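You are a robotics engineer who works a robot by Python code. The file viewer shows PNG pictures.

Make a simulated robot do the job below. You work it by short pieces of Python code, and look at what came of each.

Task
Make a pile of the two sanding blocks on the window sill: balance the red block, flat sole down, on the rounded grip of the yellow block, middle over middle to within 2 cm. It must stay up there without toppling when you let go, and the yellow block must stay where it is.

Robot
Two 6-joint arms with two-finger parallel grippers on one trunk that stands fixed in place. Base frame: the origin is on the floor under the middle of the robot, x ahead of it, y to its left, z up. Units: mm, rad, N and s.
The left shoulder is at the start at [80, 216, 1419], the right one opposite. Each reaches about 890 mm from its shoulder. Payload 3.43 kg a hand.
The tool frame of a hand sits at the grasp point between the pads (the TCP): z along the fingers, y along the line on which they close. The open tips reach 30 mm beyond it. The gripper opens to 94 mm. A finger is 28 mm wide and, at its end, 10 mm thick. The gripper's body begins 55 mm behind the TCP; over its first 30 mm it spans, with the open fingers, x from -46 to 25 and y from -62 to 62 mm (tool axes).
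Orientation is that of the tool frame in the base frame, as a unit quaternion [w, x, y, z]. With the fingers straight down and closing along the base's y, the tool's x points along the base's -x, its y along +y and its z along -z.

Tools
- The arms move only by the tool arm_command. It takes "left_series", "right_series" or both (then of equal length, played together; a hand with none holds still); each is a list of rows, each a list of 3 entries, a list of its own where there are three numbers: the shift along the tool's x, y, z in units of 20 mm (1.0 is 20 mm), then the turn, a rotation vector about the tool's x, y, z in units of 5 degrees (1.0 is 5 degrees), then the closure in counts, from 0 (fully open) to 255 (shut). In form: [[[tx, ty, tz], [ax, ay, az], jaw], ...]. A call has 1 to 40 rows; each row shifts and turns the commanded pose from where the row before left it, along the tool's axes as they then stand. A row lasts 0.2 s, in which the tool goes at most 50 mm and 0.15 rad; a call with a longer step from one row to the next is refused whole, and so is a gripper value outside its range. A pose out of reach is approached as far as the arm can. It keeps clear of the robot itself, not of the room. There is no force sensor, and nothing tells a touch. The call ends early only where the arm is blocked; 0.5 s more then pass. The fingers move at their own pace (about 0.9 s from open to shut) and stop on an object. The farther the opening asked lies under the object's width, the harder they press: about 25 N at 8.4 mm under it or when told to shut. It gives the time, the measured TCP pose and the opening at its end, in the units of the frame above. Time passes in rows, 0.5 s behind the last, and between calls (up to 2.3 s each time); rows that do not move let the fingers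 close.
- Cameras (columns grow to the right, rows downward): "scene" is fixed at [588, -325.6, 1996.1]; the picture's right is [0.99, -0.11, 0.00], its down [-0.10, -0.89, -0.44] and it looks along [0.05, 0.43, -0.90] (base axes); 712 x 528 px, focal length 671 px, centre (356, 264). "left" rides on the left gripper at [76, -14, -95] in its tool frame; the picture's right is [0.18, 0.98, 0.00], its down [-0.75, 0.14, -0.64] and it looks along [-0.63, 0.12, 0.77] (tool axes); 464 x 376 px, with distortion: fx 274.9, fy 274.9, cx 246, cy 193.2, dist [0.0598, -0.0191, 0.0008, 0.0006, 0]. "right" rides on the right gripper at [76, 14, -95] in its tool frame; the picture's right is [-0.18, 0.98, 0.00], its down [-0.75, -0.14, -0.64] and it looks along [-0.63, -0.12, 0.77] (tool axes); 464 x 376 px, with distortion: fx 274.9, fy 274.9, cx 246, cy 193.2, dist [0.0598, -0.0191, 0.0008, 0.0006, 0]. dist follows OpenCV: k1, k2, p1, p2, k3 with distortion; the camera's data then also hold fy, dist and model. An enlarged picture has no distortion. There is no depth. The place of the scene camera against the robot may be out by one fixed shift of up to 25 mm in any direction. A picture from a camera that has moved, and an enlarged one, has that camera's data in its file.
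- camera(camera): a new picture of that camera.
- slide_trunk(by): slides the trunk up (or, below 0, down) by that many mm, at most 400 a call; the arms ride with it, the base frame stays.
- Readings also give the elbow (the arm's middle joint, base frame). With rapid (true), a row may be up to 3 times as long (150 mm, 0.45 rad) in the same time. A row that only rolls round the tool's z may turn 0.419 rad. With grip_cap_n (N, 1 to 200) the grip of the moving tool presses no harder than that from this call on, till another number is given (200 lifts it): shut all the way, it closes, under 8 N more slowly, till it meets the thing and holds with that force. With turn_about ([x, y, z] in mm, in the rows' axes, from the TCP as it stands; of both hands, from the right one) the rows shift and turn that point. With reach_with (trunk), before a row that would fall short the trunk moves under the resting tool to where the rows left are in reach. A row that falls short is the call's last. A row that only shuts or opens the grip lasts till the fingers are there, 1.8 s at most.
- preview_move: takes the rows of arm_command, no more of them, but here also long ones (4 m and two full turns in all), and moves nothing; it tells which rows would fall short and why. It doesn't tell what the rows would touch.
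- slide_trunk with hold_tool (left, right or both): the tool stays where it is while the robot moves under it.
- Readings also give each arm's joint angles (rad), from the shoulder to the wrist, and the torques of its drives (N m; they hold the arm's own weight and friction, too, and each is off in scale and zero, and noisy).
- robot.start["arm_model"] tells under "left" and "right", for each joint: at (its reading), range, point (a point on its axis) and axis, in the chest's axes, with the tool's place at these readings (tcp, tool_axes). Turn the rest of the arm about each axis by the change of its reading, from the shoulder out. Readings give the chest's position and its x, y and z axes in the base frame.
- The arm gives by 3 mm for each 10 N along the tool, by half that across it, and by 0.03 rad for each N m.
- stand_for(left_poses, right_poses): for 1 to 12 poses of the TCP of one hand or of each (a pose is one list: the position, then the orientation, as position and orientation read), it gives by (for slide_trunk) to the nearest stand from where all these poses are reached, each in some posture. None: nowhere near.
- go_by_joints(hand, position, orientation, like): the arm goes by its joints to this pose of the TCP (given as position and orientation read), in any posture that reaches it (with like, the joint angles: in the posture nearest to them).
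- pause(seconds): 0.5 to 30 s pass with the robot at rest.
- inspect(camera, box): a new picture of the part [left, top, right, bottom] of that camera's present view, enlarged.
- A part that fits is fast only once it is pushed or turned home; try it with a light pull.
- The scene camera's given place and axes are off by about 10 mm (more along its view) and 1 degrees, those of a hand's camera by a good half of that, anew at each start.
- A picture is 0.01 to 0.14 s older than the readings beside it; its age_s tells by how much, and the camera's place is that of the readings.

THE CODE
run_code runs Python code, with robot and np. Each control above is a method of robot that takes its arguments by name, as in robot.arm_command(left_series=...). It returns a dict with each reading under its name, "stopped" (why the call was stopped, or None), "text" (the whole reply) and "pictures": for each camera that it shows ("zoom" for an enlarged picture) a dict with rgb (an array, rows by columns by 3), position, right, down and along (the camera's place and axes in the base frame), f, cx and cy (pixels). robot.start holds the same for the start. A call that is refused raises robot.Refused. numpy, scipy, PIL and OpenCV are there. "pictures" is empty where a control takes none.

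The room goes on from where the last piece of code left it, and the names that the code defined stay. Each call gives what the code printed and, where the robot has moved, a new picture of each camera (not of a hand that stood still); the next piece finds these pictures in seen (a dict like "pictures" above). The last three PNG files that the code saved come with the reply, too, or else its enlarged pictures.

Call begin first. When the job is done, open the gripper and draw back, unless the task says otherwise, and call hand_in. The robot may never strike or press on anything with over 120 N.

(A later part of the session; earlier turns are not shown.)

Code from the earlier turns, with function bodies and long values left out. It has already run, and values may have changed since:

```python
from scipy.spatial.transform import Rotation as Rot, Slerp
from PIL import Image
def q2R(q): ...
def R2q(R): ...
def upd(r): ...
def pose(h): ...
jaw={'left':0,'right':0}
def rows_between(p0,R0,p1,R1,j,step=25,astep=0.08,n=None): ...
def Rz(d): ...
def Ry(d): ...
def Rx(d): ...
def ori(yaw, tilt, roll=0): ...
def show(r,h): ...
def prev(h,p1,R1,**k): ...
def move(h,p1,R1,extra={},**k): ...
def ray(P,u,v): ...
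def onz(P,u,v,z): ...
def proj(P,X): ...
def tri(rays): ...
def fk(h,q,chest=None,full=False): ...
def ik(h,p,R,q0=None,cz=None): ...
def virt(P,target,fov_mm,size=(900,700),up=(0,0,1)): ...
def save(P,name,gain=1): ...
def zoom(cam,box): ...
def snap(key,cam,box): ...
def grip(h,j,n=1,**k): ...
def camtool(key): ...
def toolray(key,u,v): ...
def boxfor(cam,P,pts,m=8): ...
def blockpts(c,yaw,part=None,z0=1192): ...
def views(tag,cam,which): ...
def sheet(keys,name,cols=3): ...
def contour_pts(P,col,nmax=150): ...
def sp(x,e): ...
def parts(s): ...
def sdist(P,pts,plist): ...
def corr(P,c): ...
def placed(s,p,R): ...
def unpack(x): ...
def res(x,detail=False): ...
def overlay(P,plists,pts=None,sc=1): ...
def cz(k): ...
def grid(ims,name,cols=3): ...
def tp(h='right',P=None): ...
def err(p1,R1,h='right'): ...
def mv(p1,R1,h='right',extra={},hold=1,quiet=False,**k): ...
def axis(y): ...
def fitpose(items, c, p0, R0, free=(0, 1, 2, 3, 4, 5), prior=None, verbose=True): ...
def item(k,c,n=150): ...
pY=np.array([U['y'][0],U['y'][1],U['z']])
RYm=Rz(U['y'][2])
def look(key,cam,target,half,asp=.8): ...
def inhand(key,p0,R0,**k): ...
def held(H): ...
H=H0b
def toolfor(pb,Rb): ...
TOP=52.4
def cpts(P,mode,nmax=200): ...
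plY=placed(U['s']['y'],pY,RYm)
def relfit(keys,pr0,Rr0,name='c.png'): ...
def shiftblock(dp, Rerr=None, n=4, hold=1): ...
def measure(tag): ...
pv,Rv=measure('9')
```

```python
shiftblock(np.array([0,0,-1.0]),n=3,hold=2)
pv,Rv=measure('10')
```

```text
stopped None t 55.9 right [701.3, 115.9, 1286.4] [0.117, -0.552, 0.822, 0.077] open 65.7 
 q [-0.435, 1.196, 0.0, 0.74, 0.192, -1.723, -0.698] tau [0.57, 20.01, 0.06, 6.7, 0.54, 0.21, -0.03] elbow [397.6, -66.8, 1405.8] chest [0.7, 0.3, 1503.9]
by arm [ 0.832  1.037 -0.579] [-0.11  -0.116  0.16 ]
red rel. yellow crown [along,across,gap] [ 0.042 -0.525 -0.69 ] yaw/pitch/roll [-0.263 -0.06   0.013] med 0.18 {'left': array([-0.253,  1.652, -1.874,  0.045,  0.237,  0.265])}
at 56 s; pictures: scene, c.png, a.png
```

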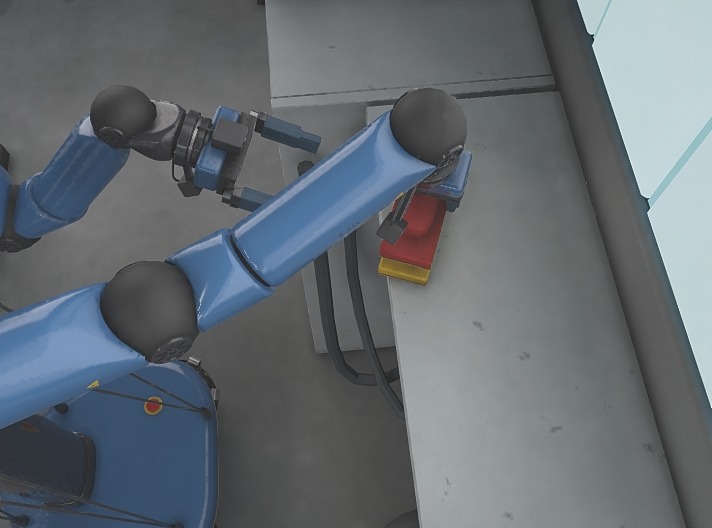

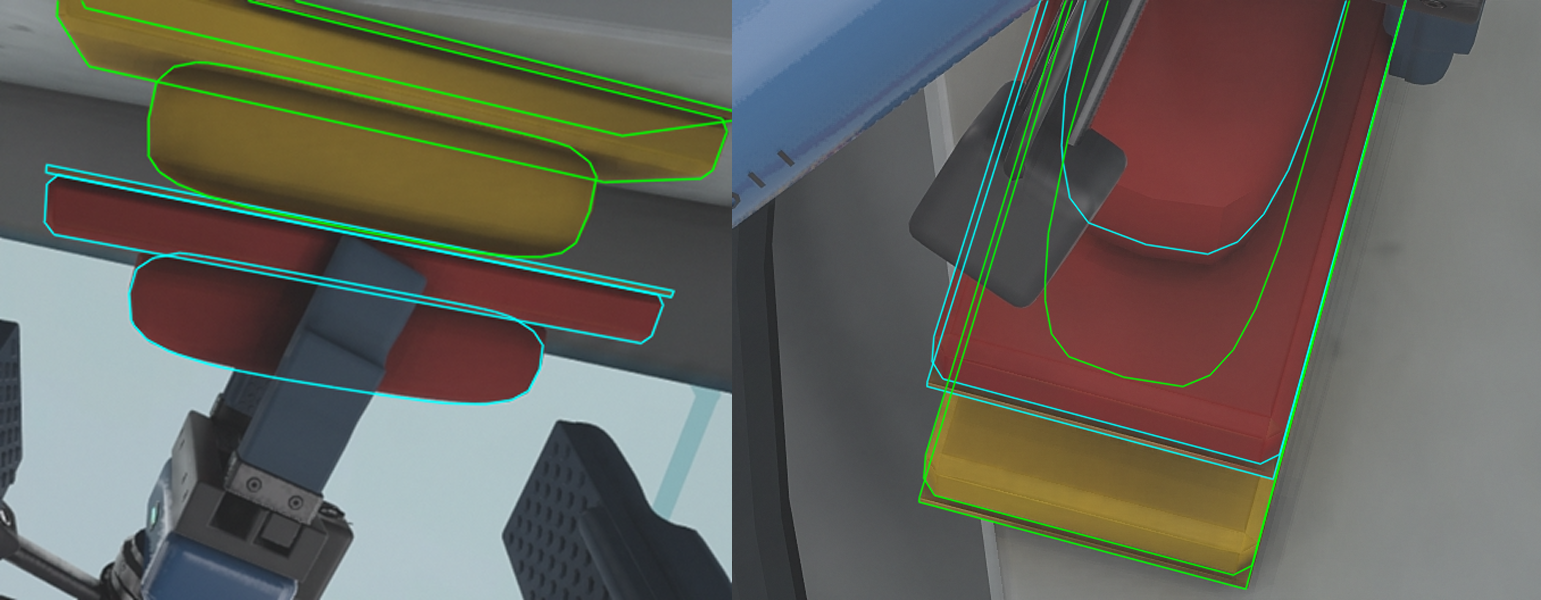

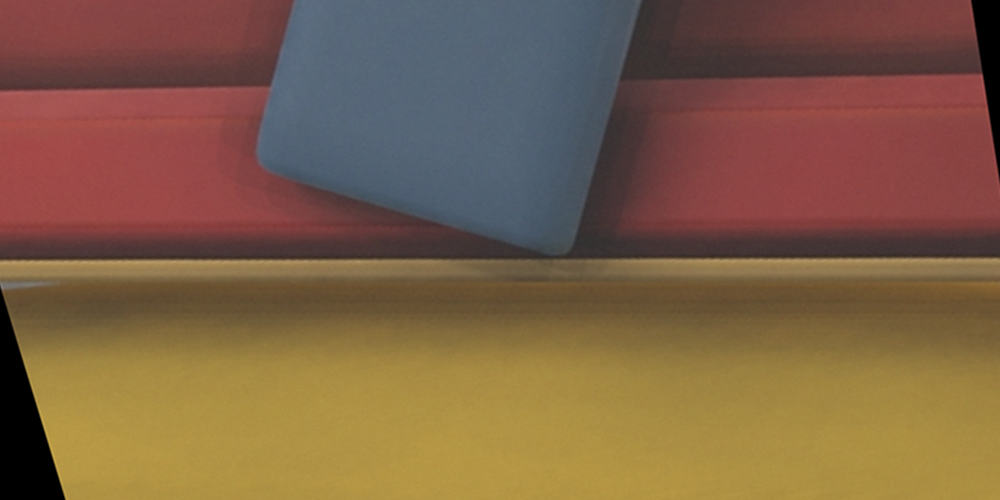

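```python
rows=[[[0,0,0],[0,0,0],j] for j in (90,80,70,60,60,60,60,60)];jaw['right']=60
r=upd(robot.arm_command(right_series=rows));show(r,'right')
pv,Rv=measure('11')
```

```text
stopped None t 57.9 right [701.7, 117.1, 1285.9] [0.117, -0.552, 0.822, 0.077] open 72.3 
 q [-0.435, 1.194, 0.0, 0.738, 0.19, -1.719, -0.698] tau [0.8, 20.77, 0.17, 6.72, 0.17, 0.32, -0.06] elbow [397.6, -66.8, 1405.8] chest [0.5, 0.4, 1503.9]
by arm [ 0.161  0.389 -3.325] [-0.15   0.031  0.053]
red rel. yellow crown [along,across,gap] [ 0.046 -0.43  -0.727] yaw/pitch/roll [-0.191 -0.043 -0.062] med 0.18 {'left': array([-0.128,  1.261, -2.16 , -0.062,  0.222,  0.234])}
at 58 s; pictures: scene, right, c.png, a.png
```

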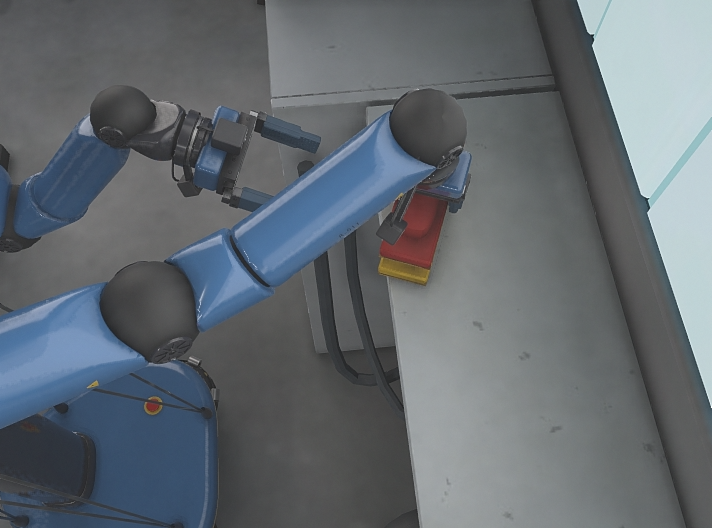

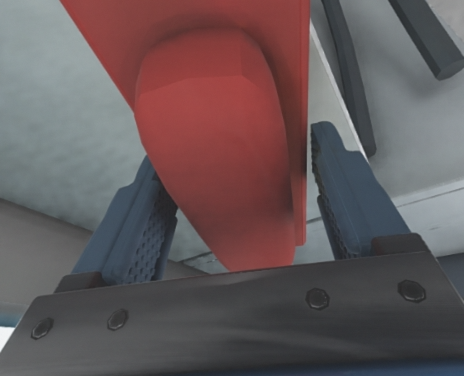

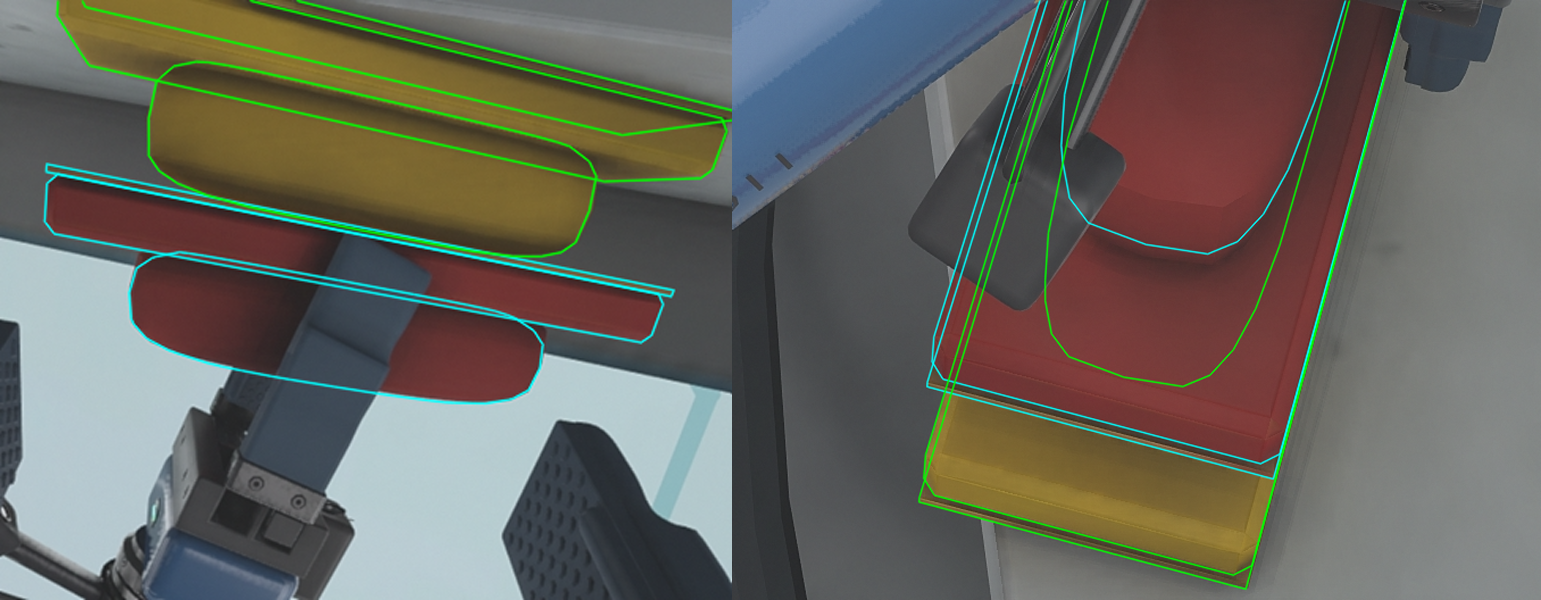

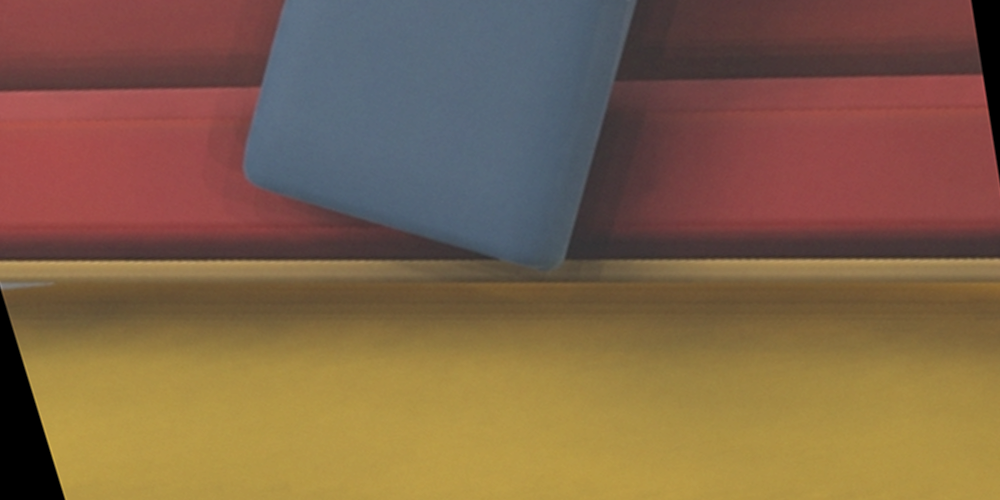

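```python
rows=[[[0,0,0],[0,0,0],j] for j in (45,30,15,0,0,0)];jaw['right']=0
r=upd(robot.arm_command(right_series=rows));show(r,'right')
p,R=tp();tgt=p+[0,0,85]
txt=prev('right',tgt,R);print(txt)
if 'every row' in txt: r=mv(tgt,R,step=8)
print(ik('right',np.array([590,-90,1375]),ori(60,45)),prev('right',[590,-90,1375],ori(60,45)))
```

```text
stopped None t 60.1 right [701.9, 116.6, 1286.4] [0.117, -0.552, 0.822, 0.077] open 93.9 
 q [-0.435, 1.196, 0.0, 0.737, 0.192, -1.719, -0.7] tau [0.79, 20.52, 0.18, 6.8, 0.2, 0.37, -0.05] elbow [397.6, -66.8, 1405.8] chest [0.5, 0.4, 1503.9]
every row is in reach
stopped None t 63.0 right [701.6, 114.3, 1368.6] [0.117, -0.552, 0.822, 0.077] open 93.9 
 q [-0.435, 1.337, 0.0, 0.707, 0.195, -1.829, -0.677] tau [0.49, 20.54, -0.02, 6.17, 0.14, 0.45, -0.02] elbow [408.6, -64.9, 1453.6] chest [0.6, 0.4, 1503.9]
  err [0.31  0.201 1.209] [-0.067 -0.122  0.093]
(array([ 0.008,  0.676,  0.   ,  1.987,  0.781, -2.007, -0.465]), 11.3) right hand would fall short: row 3, 4, 5, 6, 7, 8, 9, 10 (row 3: joint 5 at its end (1 is at the shoulder); short by 7.0 mm and 0.017 rad; no clear posture reaches the last pose from here; it does with the tool turned by [-0.087, -0.157, -0.192] rad about the base axes; with reach_with the robot looks for a place from which the rows are in reach)
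at 63 s; pictures: scene, right
```

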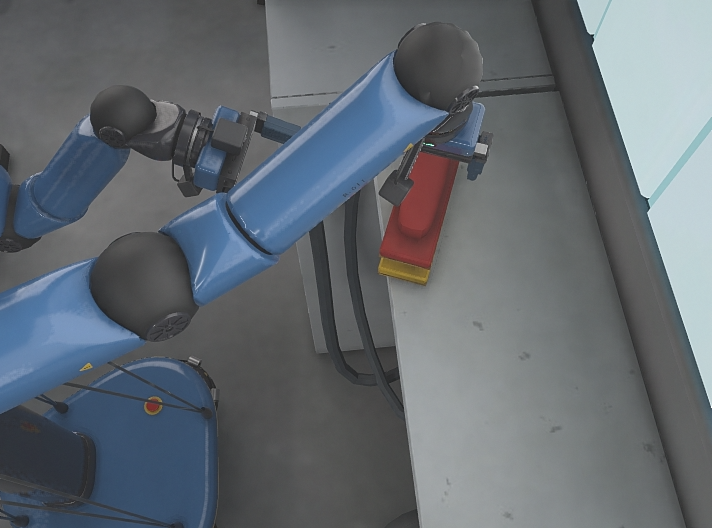

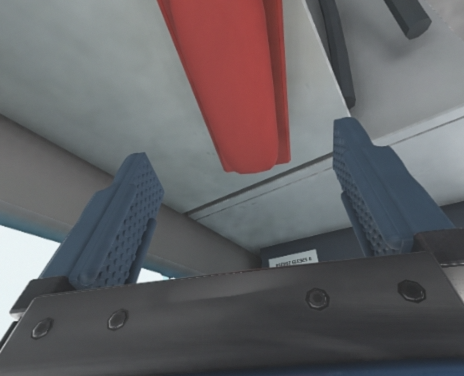

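```python
ok=True
for tg,o in (([685,70,1372],ori(68,38)),([630,-70,1368],ori(68,58)),([595,-140,1310],ori(68,62))):
    txt=prev('right',tg,o);print(txt)
    if 'every row' not in txt: ok=False;break
    r=mv(tg,o,step=15,astep=.06,quiet=True)
if ok:
    r=upd(robot.pause(seconds=10));show(r,'right')
    P=look('r20','right',[680,60,1250],85);save(virt(P,[680,60,1250],170,size=(800,700)),'b.png',1.3)
    P=look('l20','left',[705,122,1245],125);save(virt(P,[705,122,1250],260,size=(1000,600)),'a.png',1.4)
    snap('s20','scene',[330,125,520,295])
    pv,Rv=relfit(['r20','l20','s20'],pv,Rv)
```

```text
every row is in reach
  err [-0.934  0.946 -0.204] [-0.101 -0.113  0.112]
every row is in reach
  err [ 0.733 -1.502  0.961] [ 0.101  0.251 -0.18 ]
every row is in reach
  err [ 0.603  0.663 -1.272] [-0.125 -0.279  0.005]
stopped None t 79.3 right [593.8, -139.6, 1311.3] [0.426, -0.477, 0.713, 0.289] open 93.9 
 q [0.204, 0.506, 0.0, 1.869, 1.103, -1.803, -0.77] tau [1.1, 13.55, -0.02, 5.05, 0.79, 0.89, -0.06] elbow [284.0, -255.0, 1203.9] chest [0.0, -0.0, 1502.8]
red rel. yellow crown [along,across,gap] [-0.461 -0.317 -0.737] yaw/pitch/roll [-0.167 -0.124 -0.126] med 0.12 {'left': array([ 0.401,  1.181, -2.787, -0.108,  0.022,  0.226]), 'right': array([-0.024, -0.604, -2.656, -0.02 ,  0.051,  0.094])}
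at 79 s; pictures: scene, right, b.png, a.png
```

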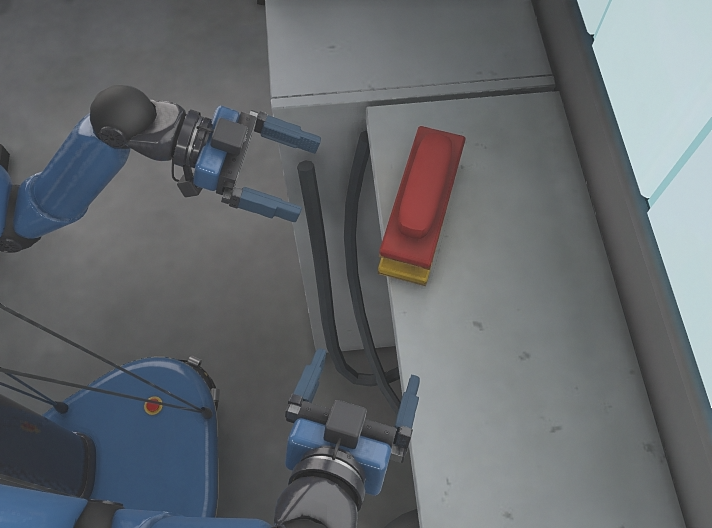

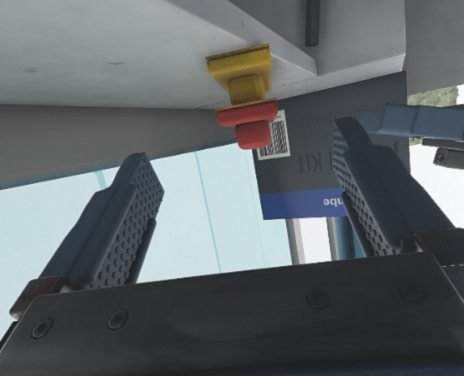

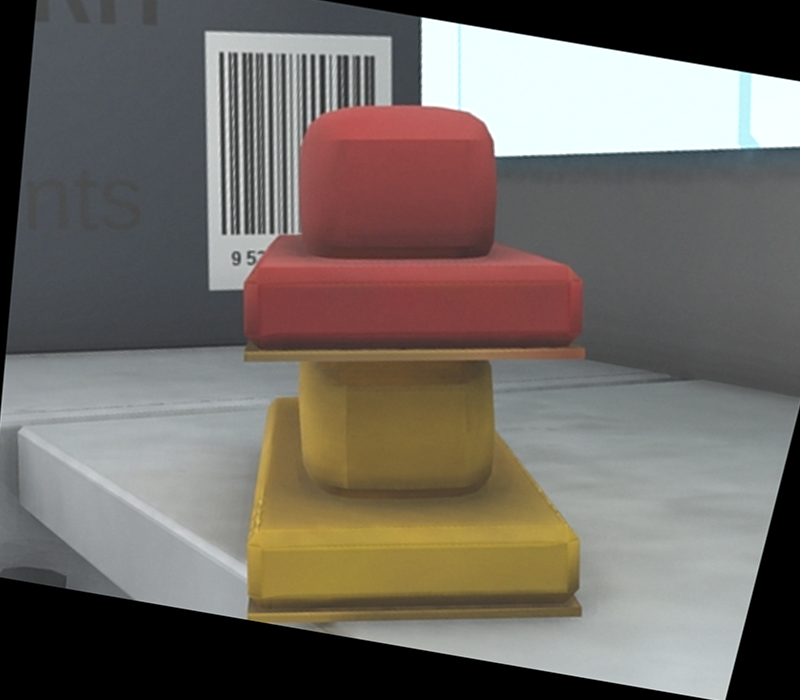

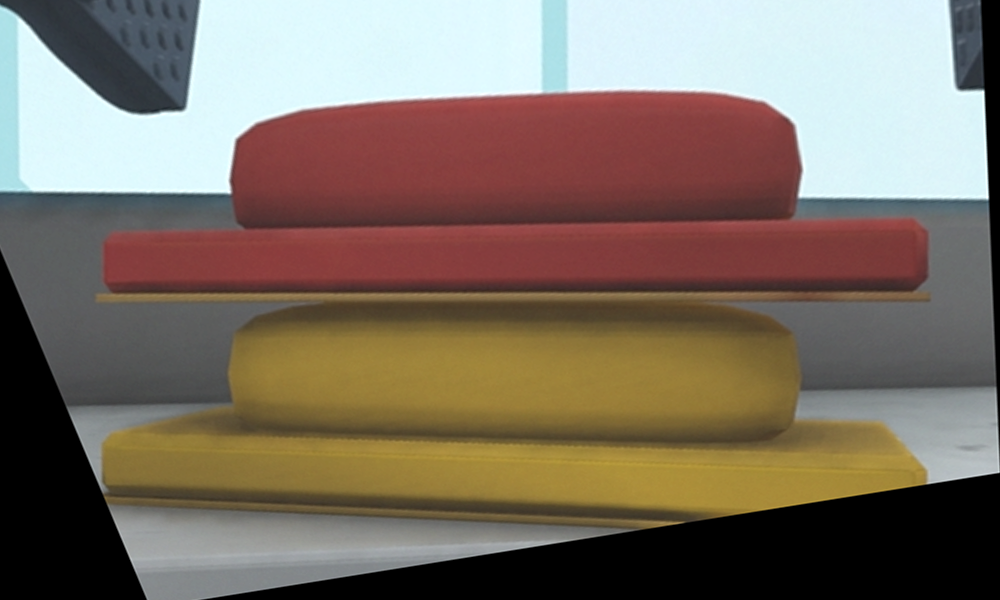

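```python
tg,o=[470,200,1290],ori(-10,70)
txt=prev('left',tg,o);print(txt)
if 'every row' in txt: r=move('left',tg,o,step=15)
r=upd(robot.pause(seconds=5))
snap('s21','scene',[350,210,469,298])
Image.fromarray(np.hstack([overlay(cz(k),[(plY[:1],(0,255,0))]) for k in('s_yn','s21')])).save('a.png')
snap('s22','scene',[330,125,520,295]);look('r22','right',[680,60,1250],85)
pv,Rv=relfit(['r22','s22'],pv,Rv)
```

```text
left hand would fall short: row 3, 4 (row 3: joint 3 at its end (1 is at the shoulder); short by 16.0 mm and 0.035 rad; no clear posture reaches the last pose from here; it does with the tool turned by [-0.087, 0.017, -0.244] rad about the base axes; with reach_with the robot looks for a place from which the rows are in reach)
red rel. yellow crown [along,across,gap] [-0.532 -0.328 -0.778] yaw/pitch/roll [-0.18  -0.179 -0.236] med 0.10 {'right': array([-0.134, -1.147, -2.423, -0.083,  0.081,  0.073])}
at 84 s; pictures: scene, a.png, c.png
```

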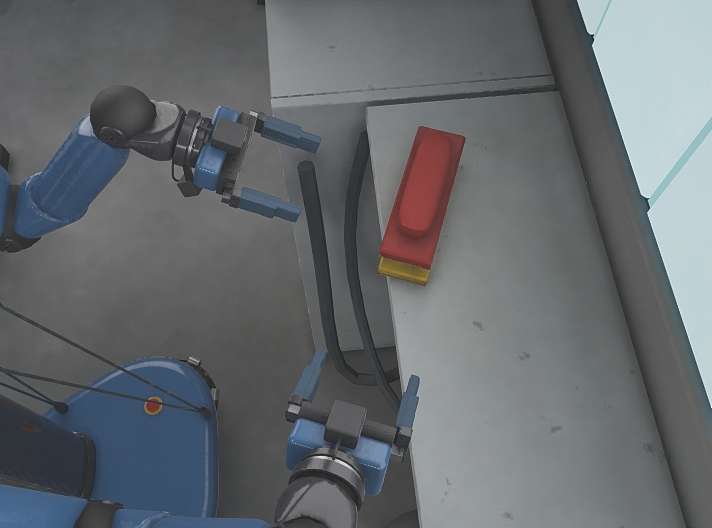

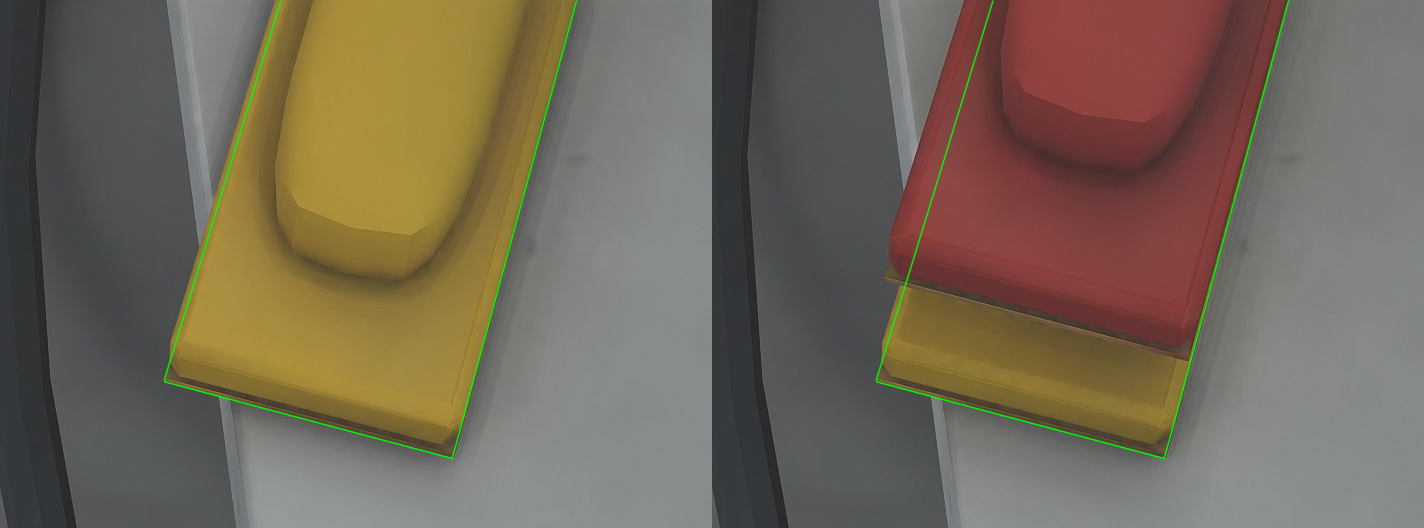

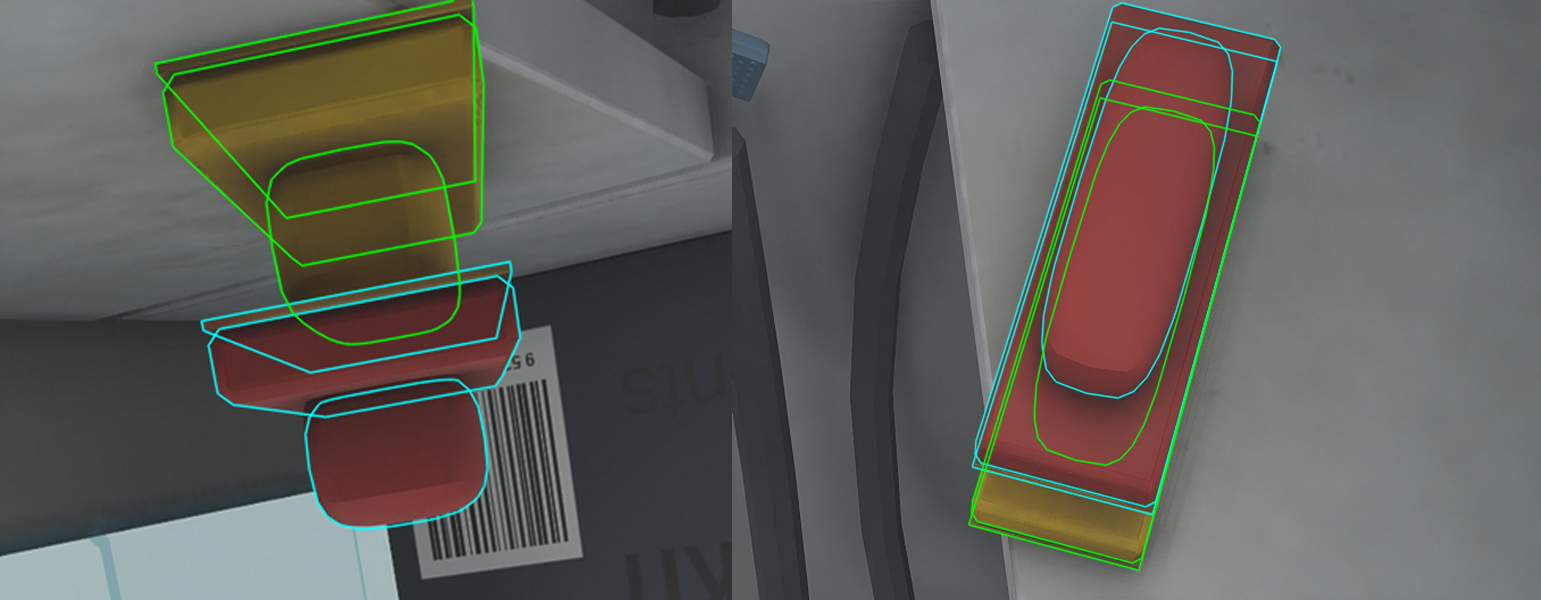

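```python
tg,o=[495,240,1260],ori(0,45)
txt=prev('left',tg,o);print(txt)
if 'every row' in txt: r=move('left',tg,o,step=15)
r=upd(robot.pause(seconds=3))
snap('s23','scene',[330,125,520,295]);look('r23','right',[680,60,1250],85)
pv,Rv=relfit(['r23','s23'],pv,Rv)
```

```text
every row is in reach
stopped None t 87.1 left [495.3, 241.3, 1261.4] [0.381, -0.001, 0.925, -0.002] open 94.0 
 q [0.096, 0.127, 0.0, 2.498, 0.073, -1.845, -0.045] tau [0.67, 8.65, -0.87, 4.42, 0.08, 0.89, -0.05] elbow [164.6, 224.5, 1149.8] chest [0.1, 0.1, 1502.8]
red rel. yellow crown [along,across,gap] [ 0.055 -0.291 -1.2  ] yaw/pitch/roll [-0.17   0.023 -0.223] med 0.09 {'right': array([-0.215, -0.415, -1.5  , -0.148,  0.062,  0.087])}
at 90 s; pictures: scene, left, c.png
```

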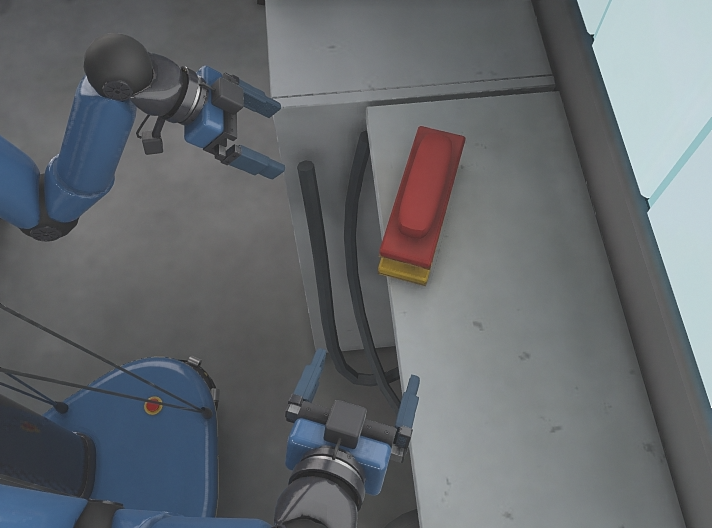

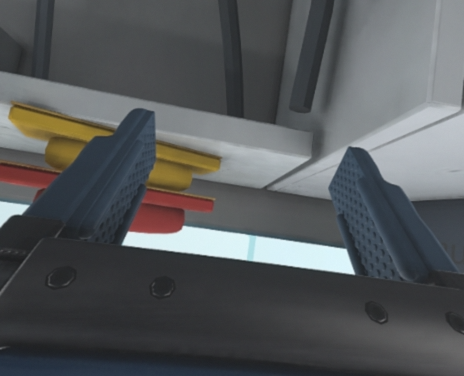

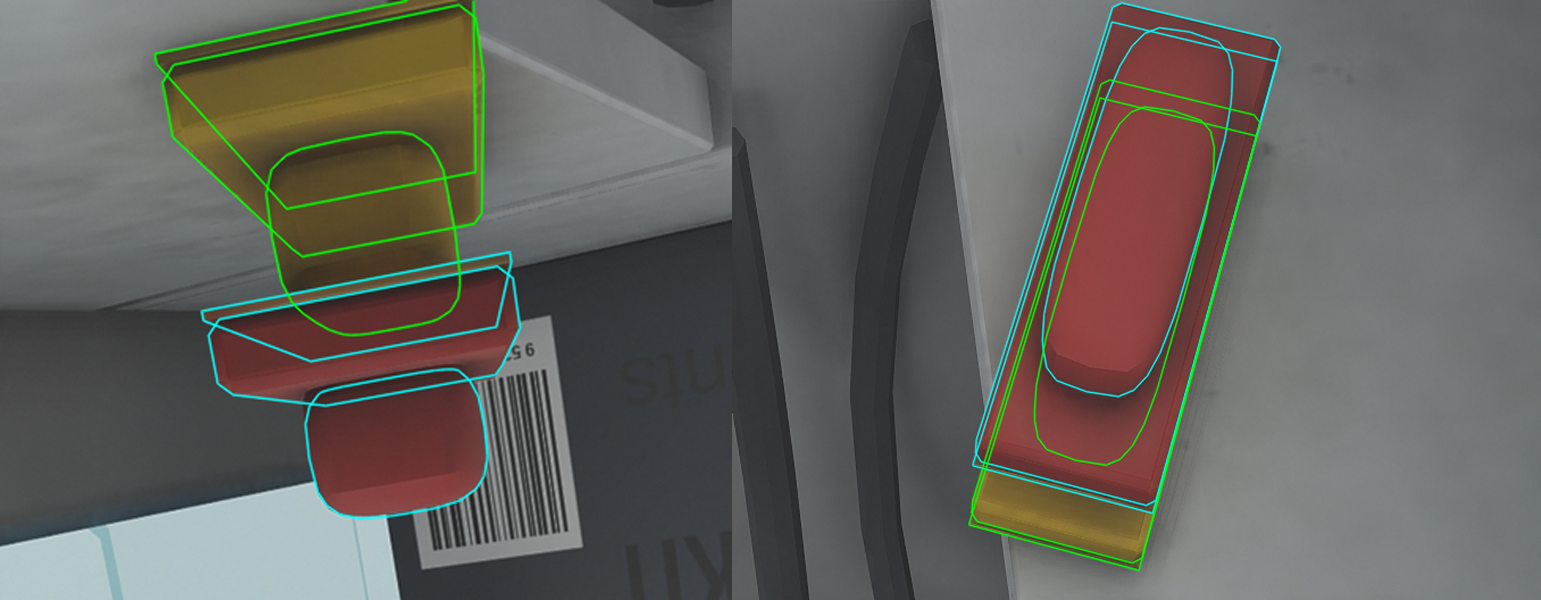

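Request:
hand_in()

```text
Handed in.
```

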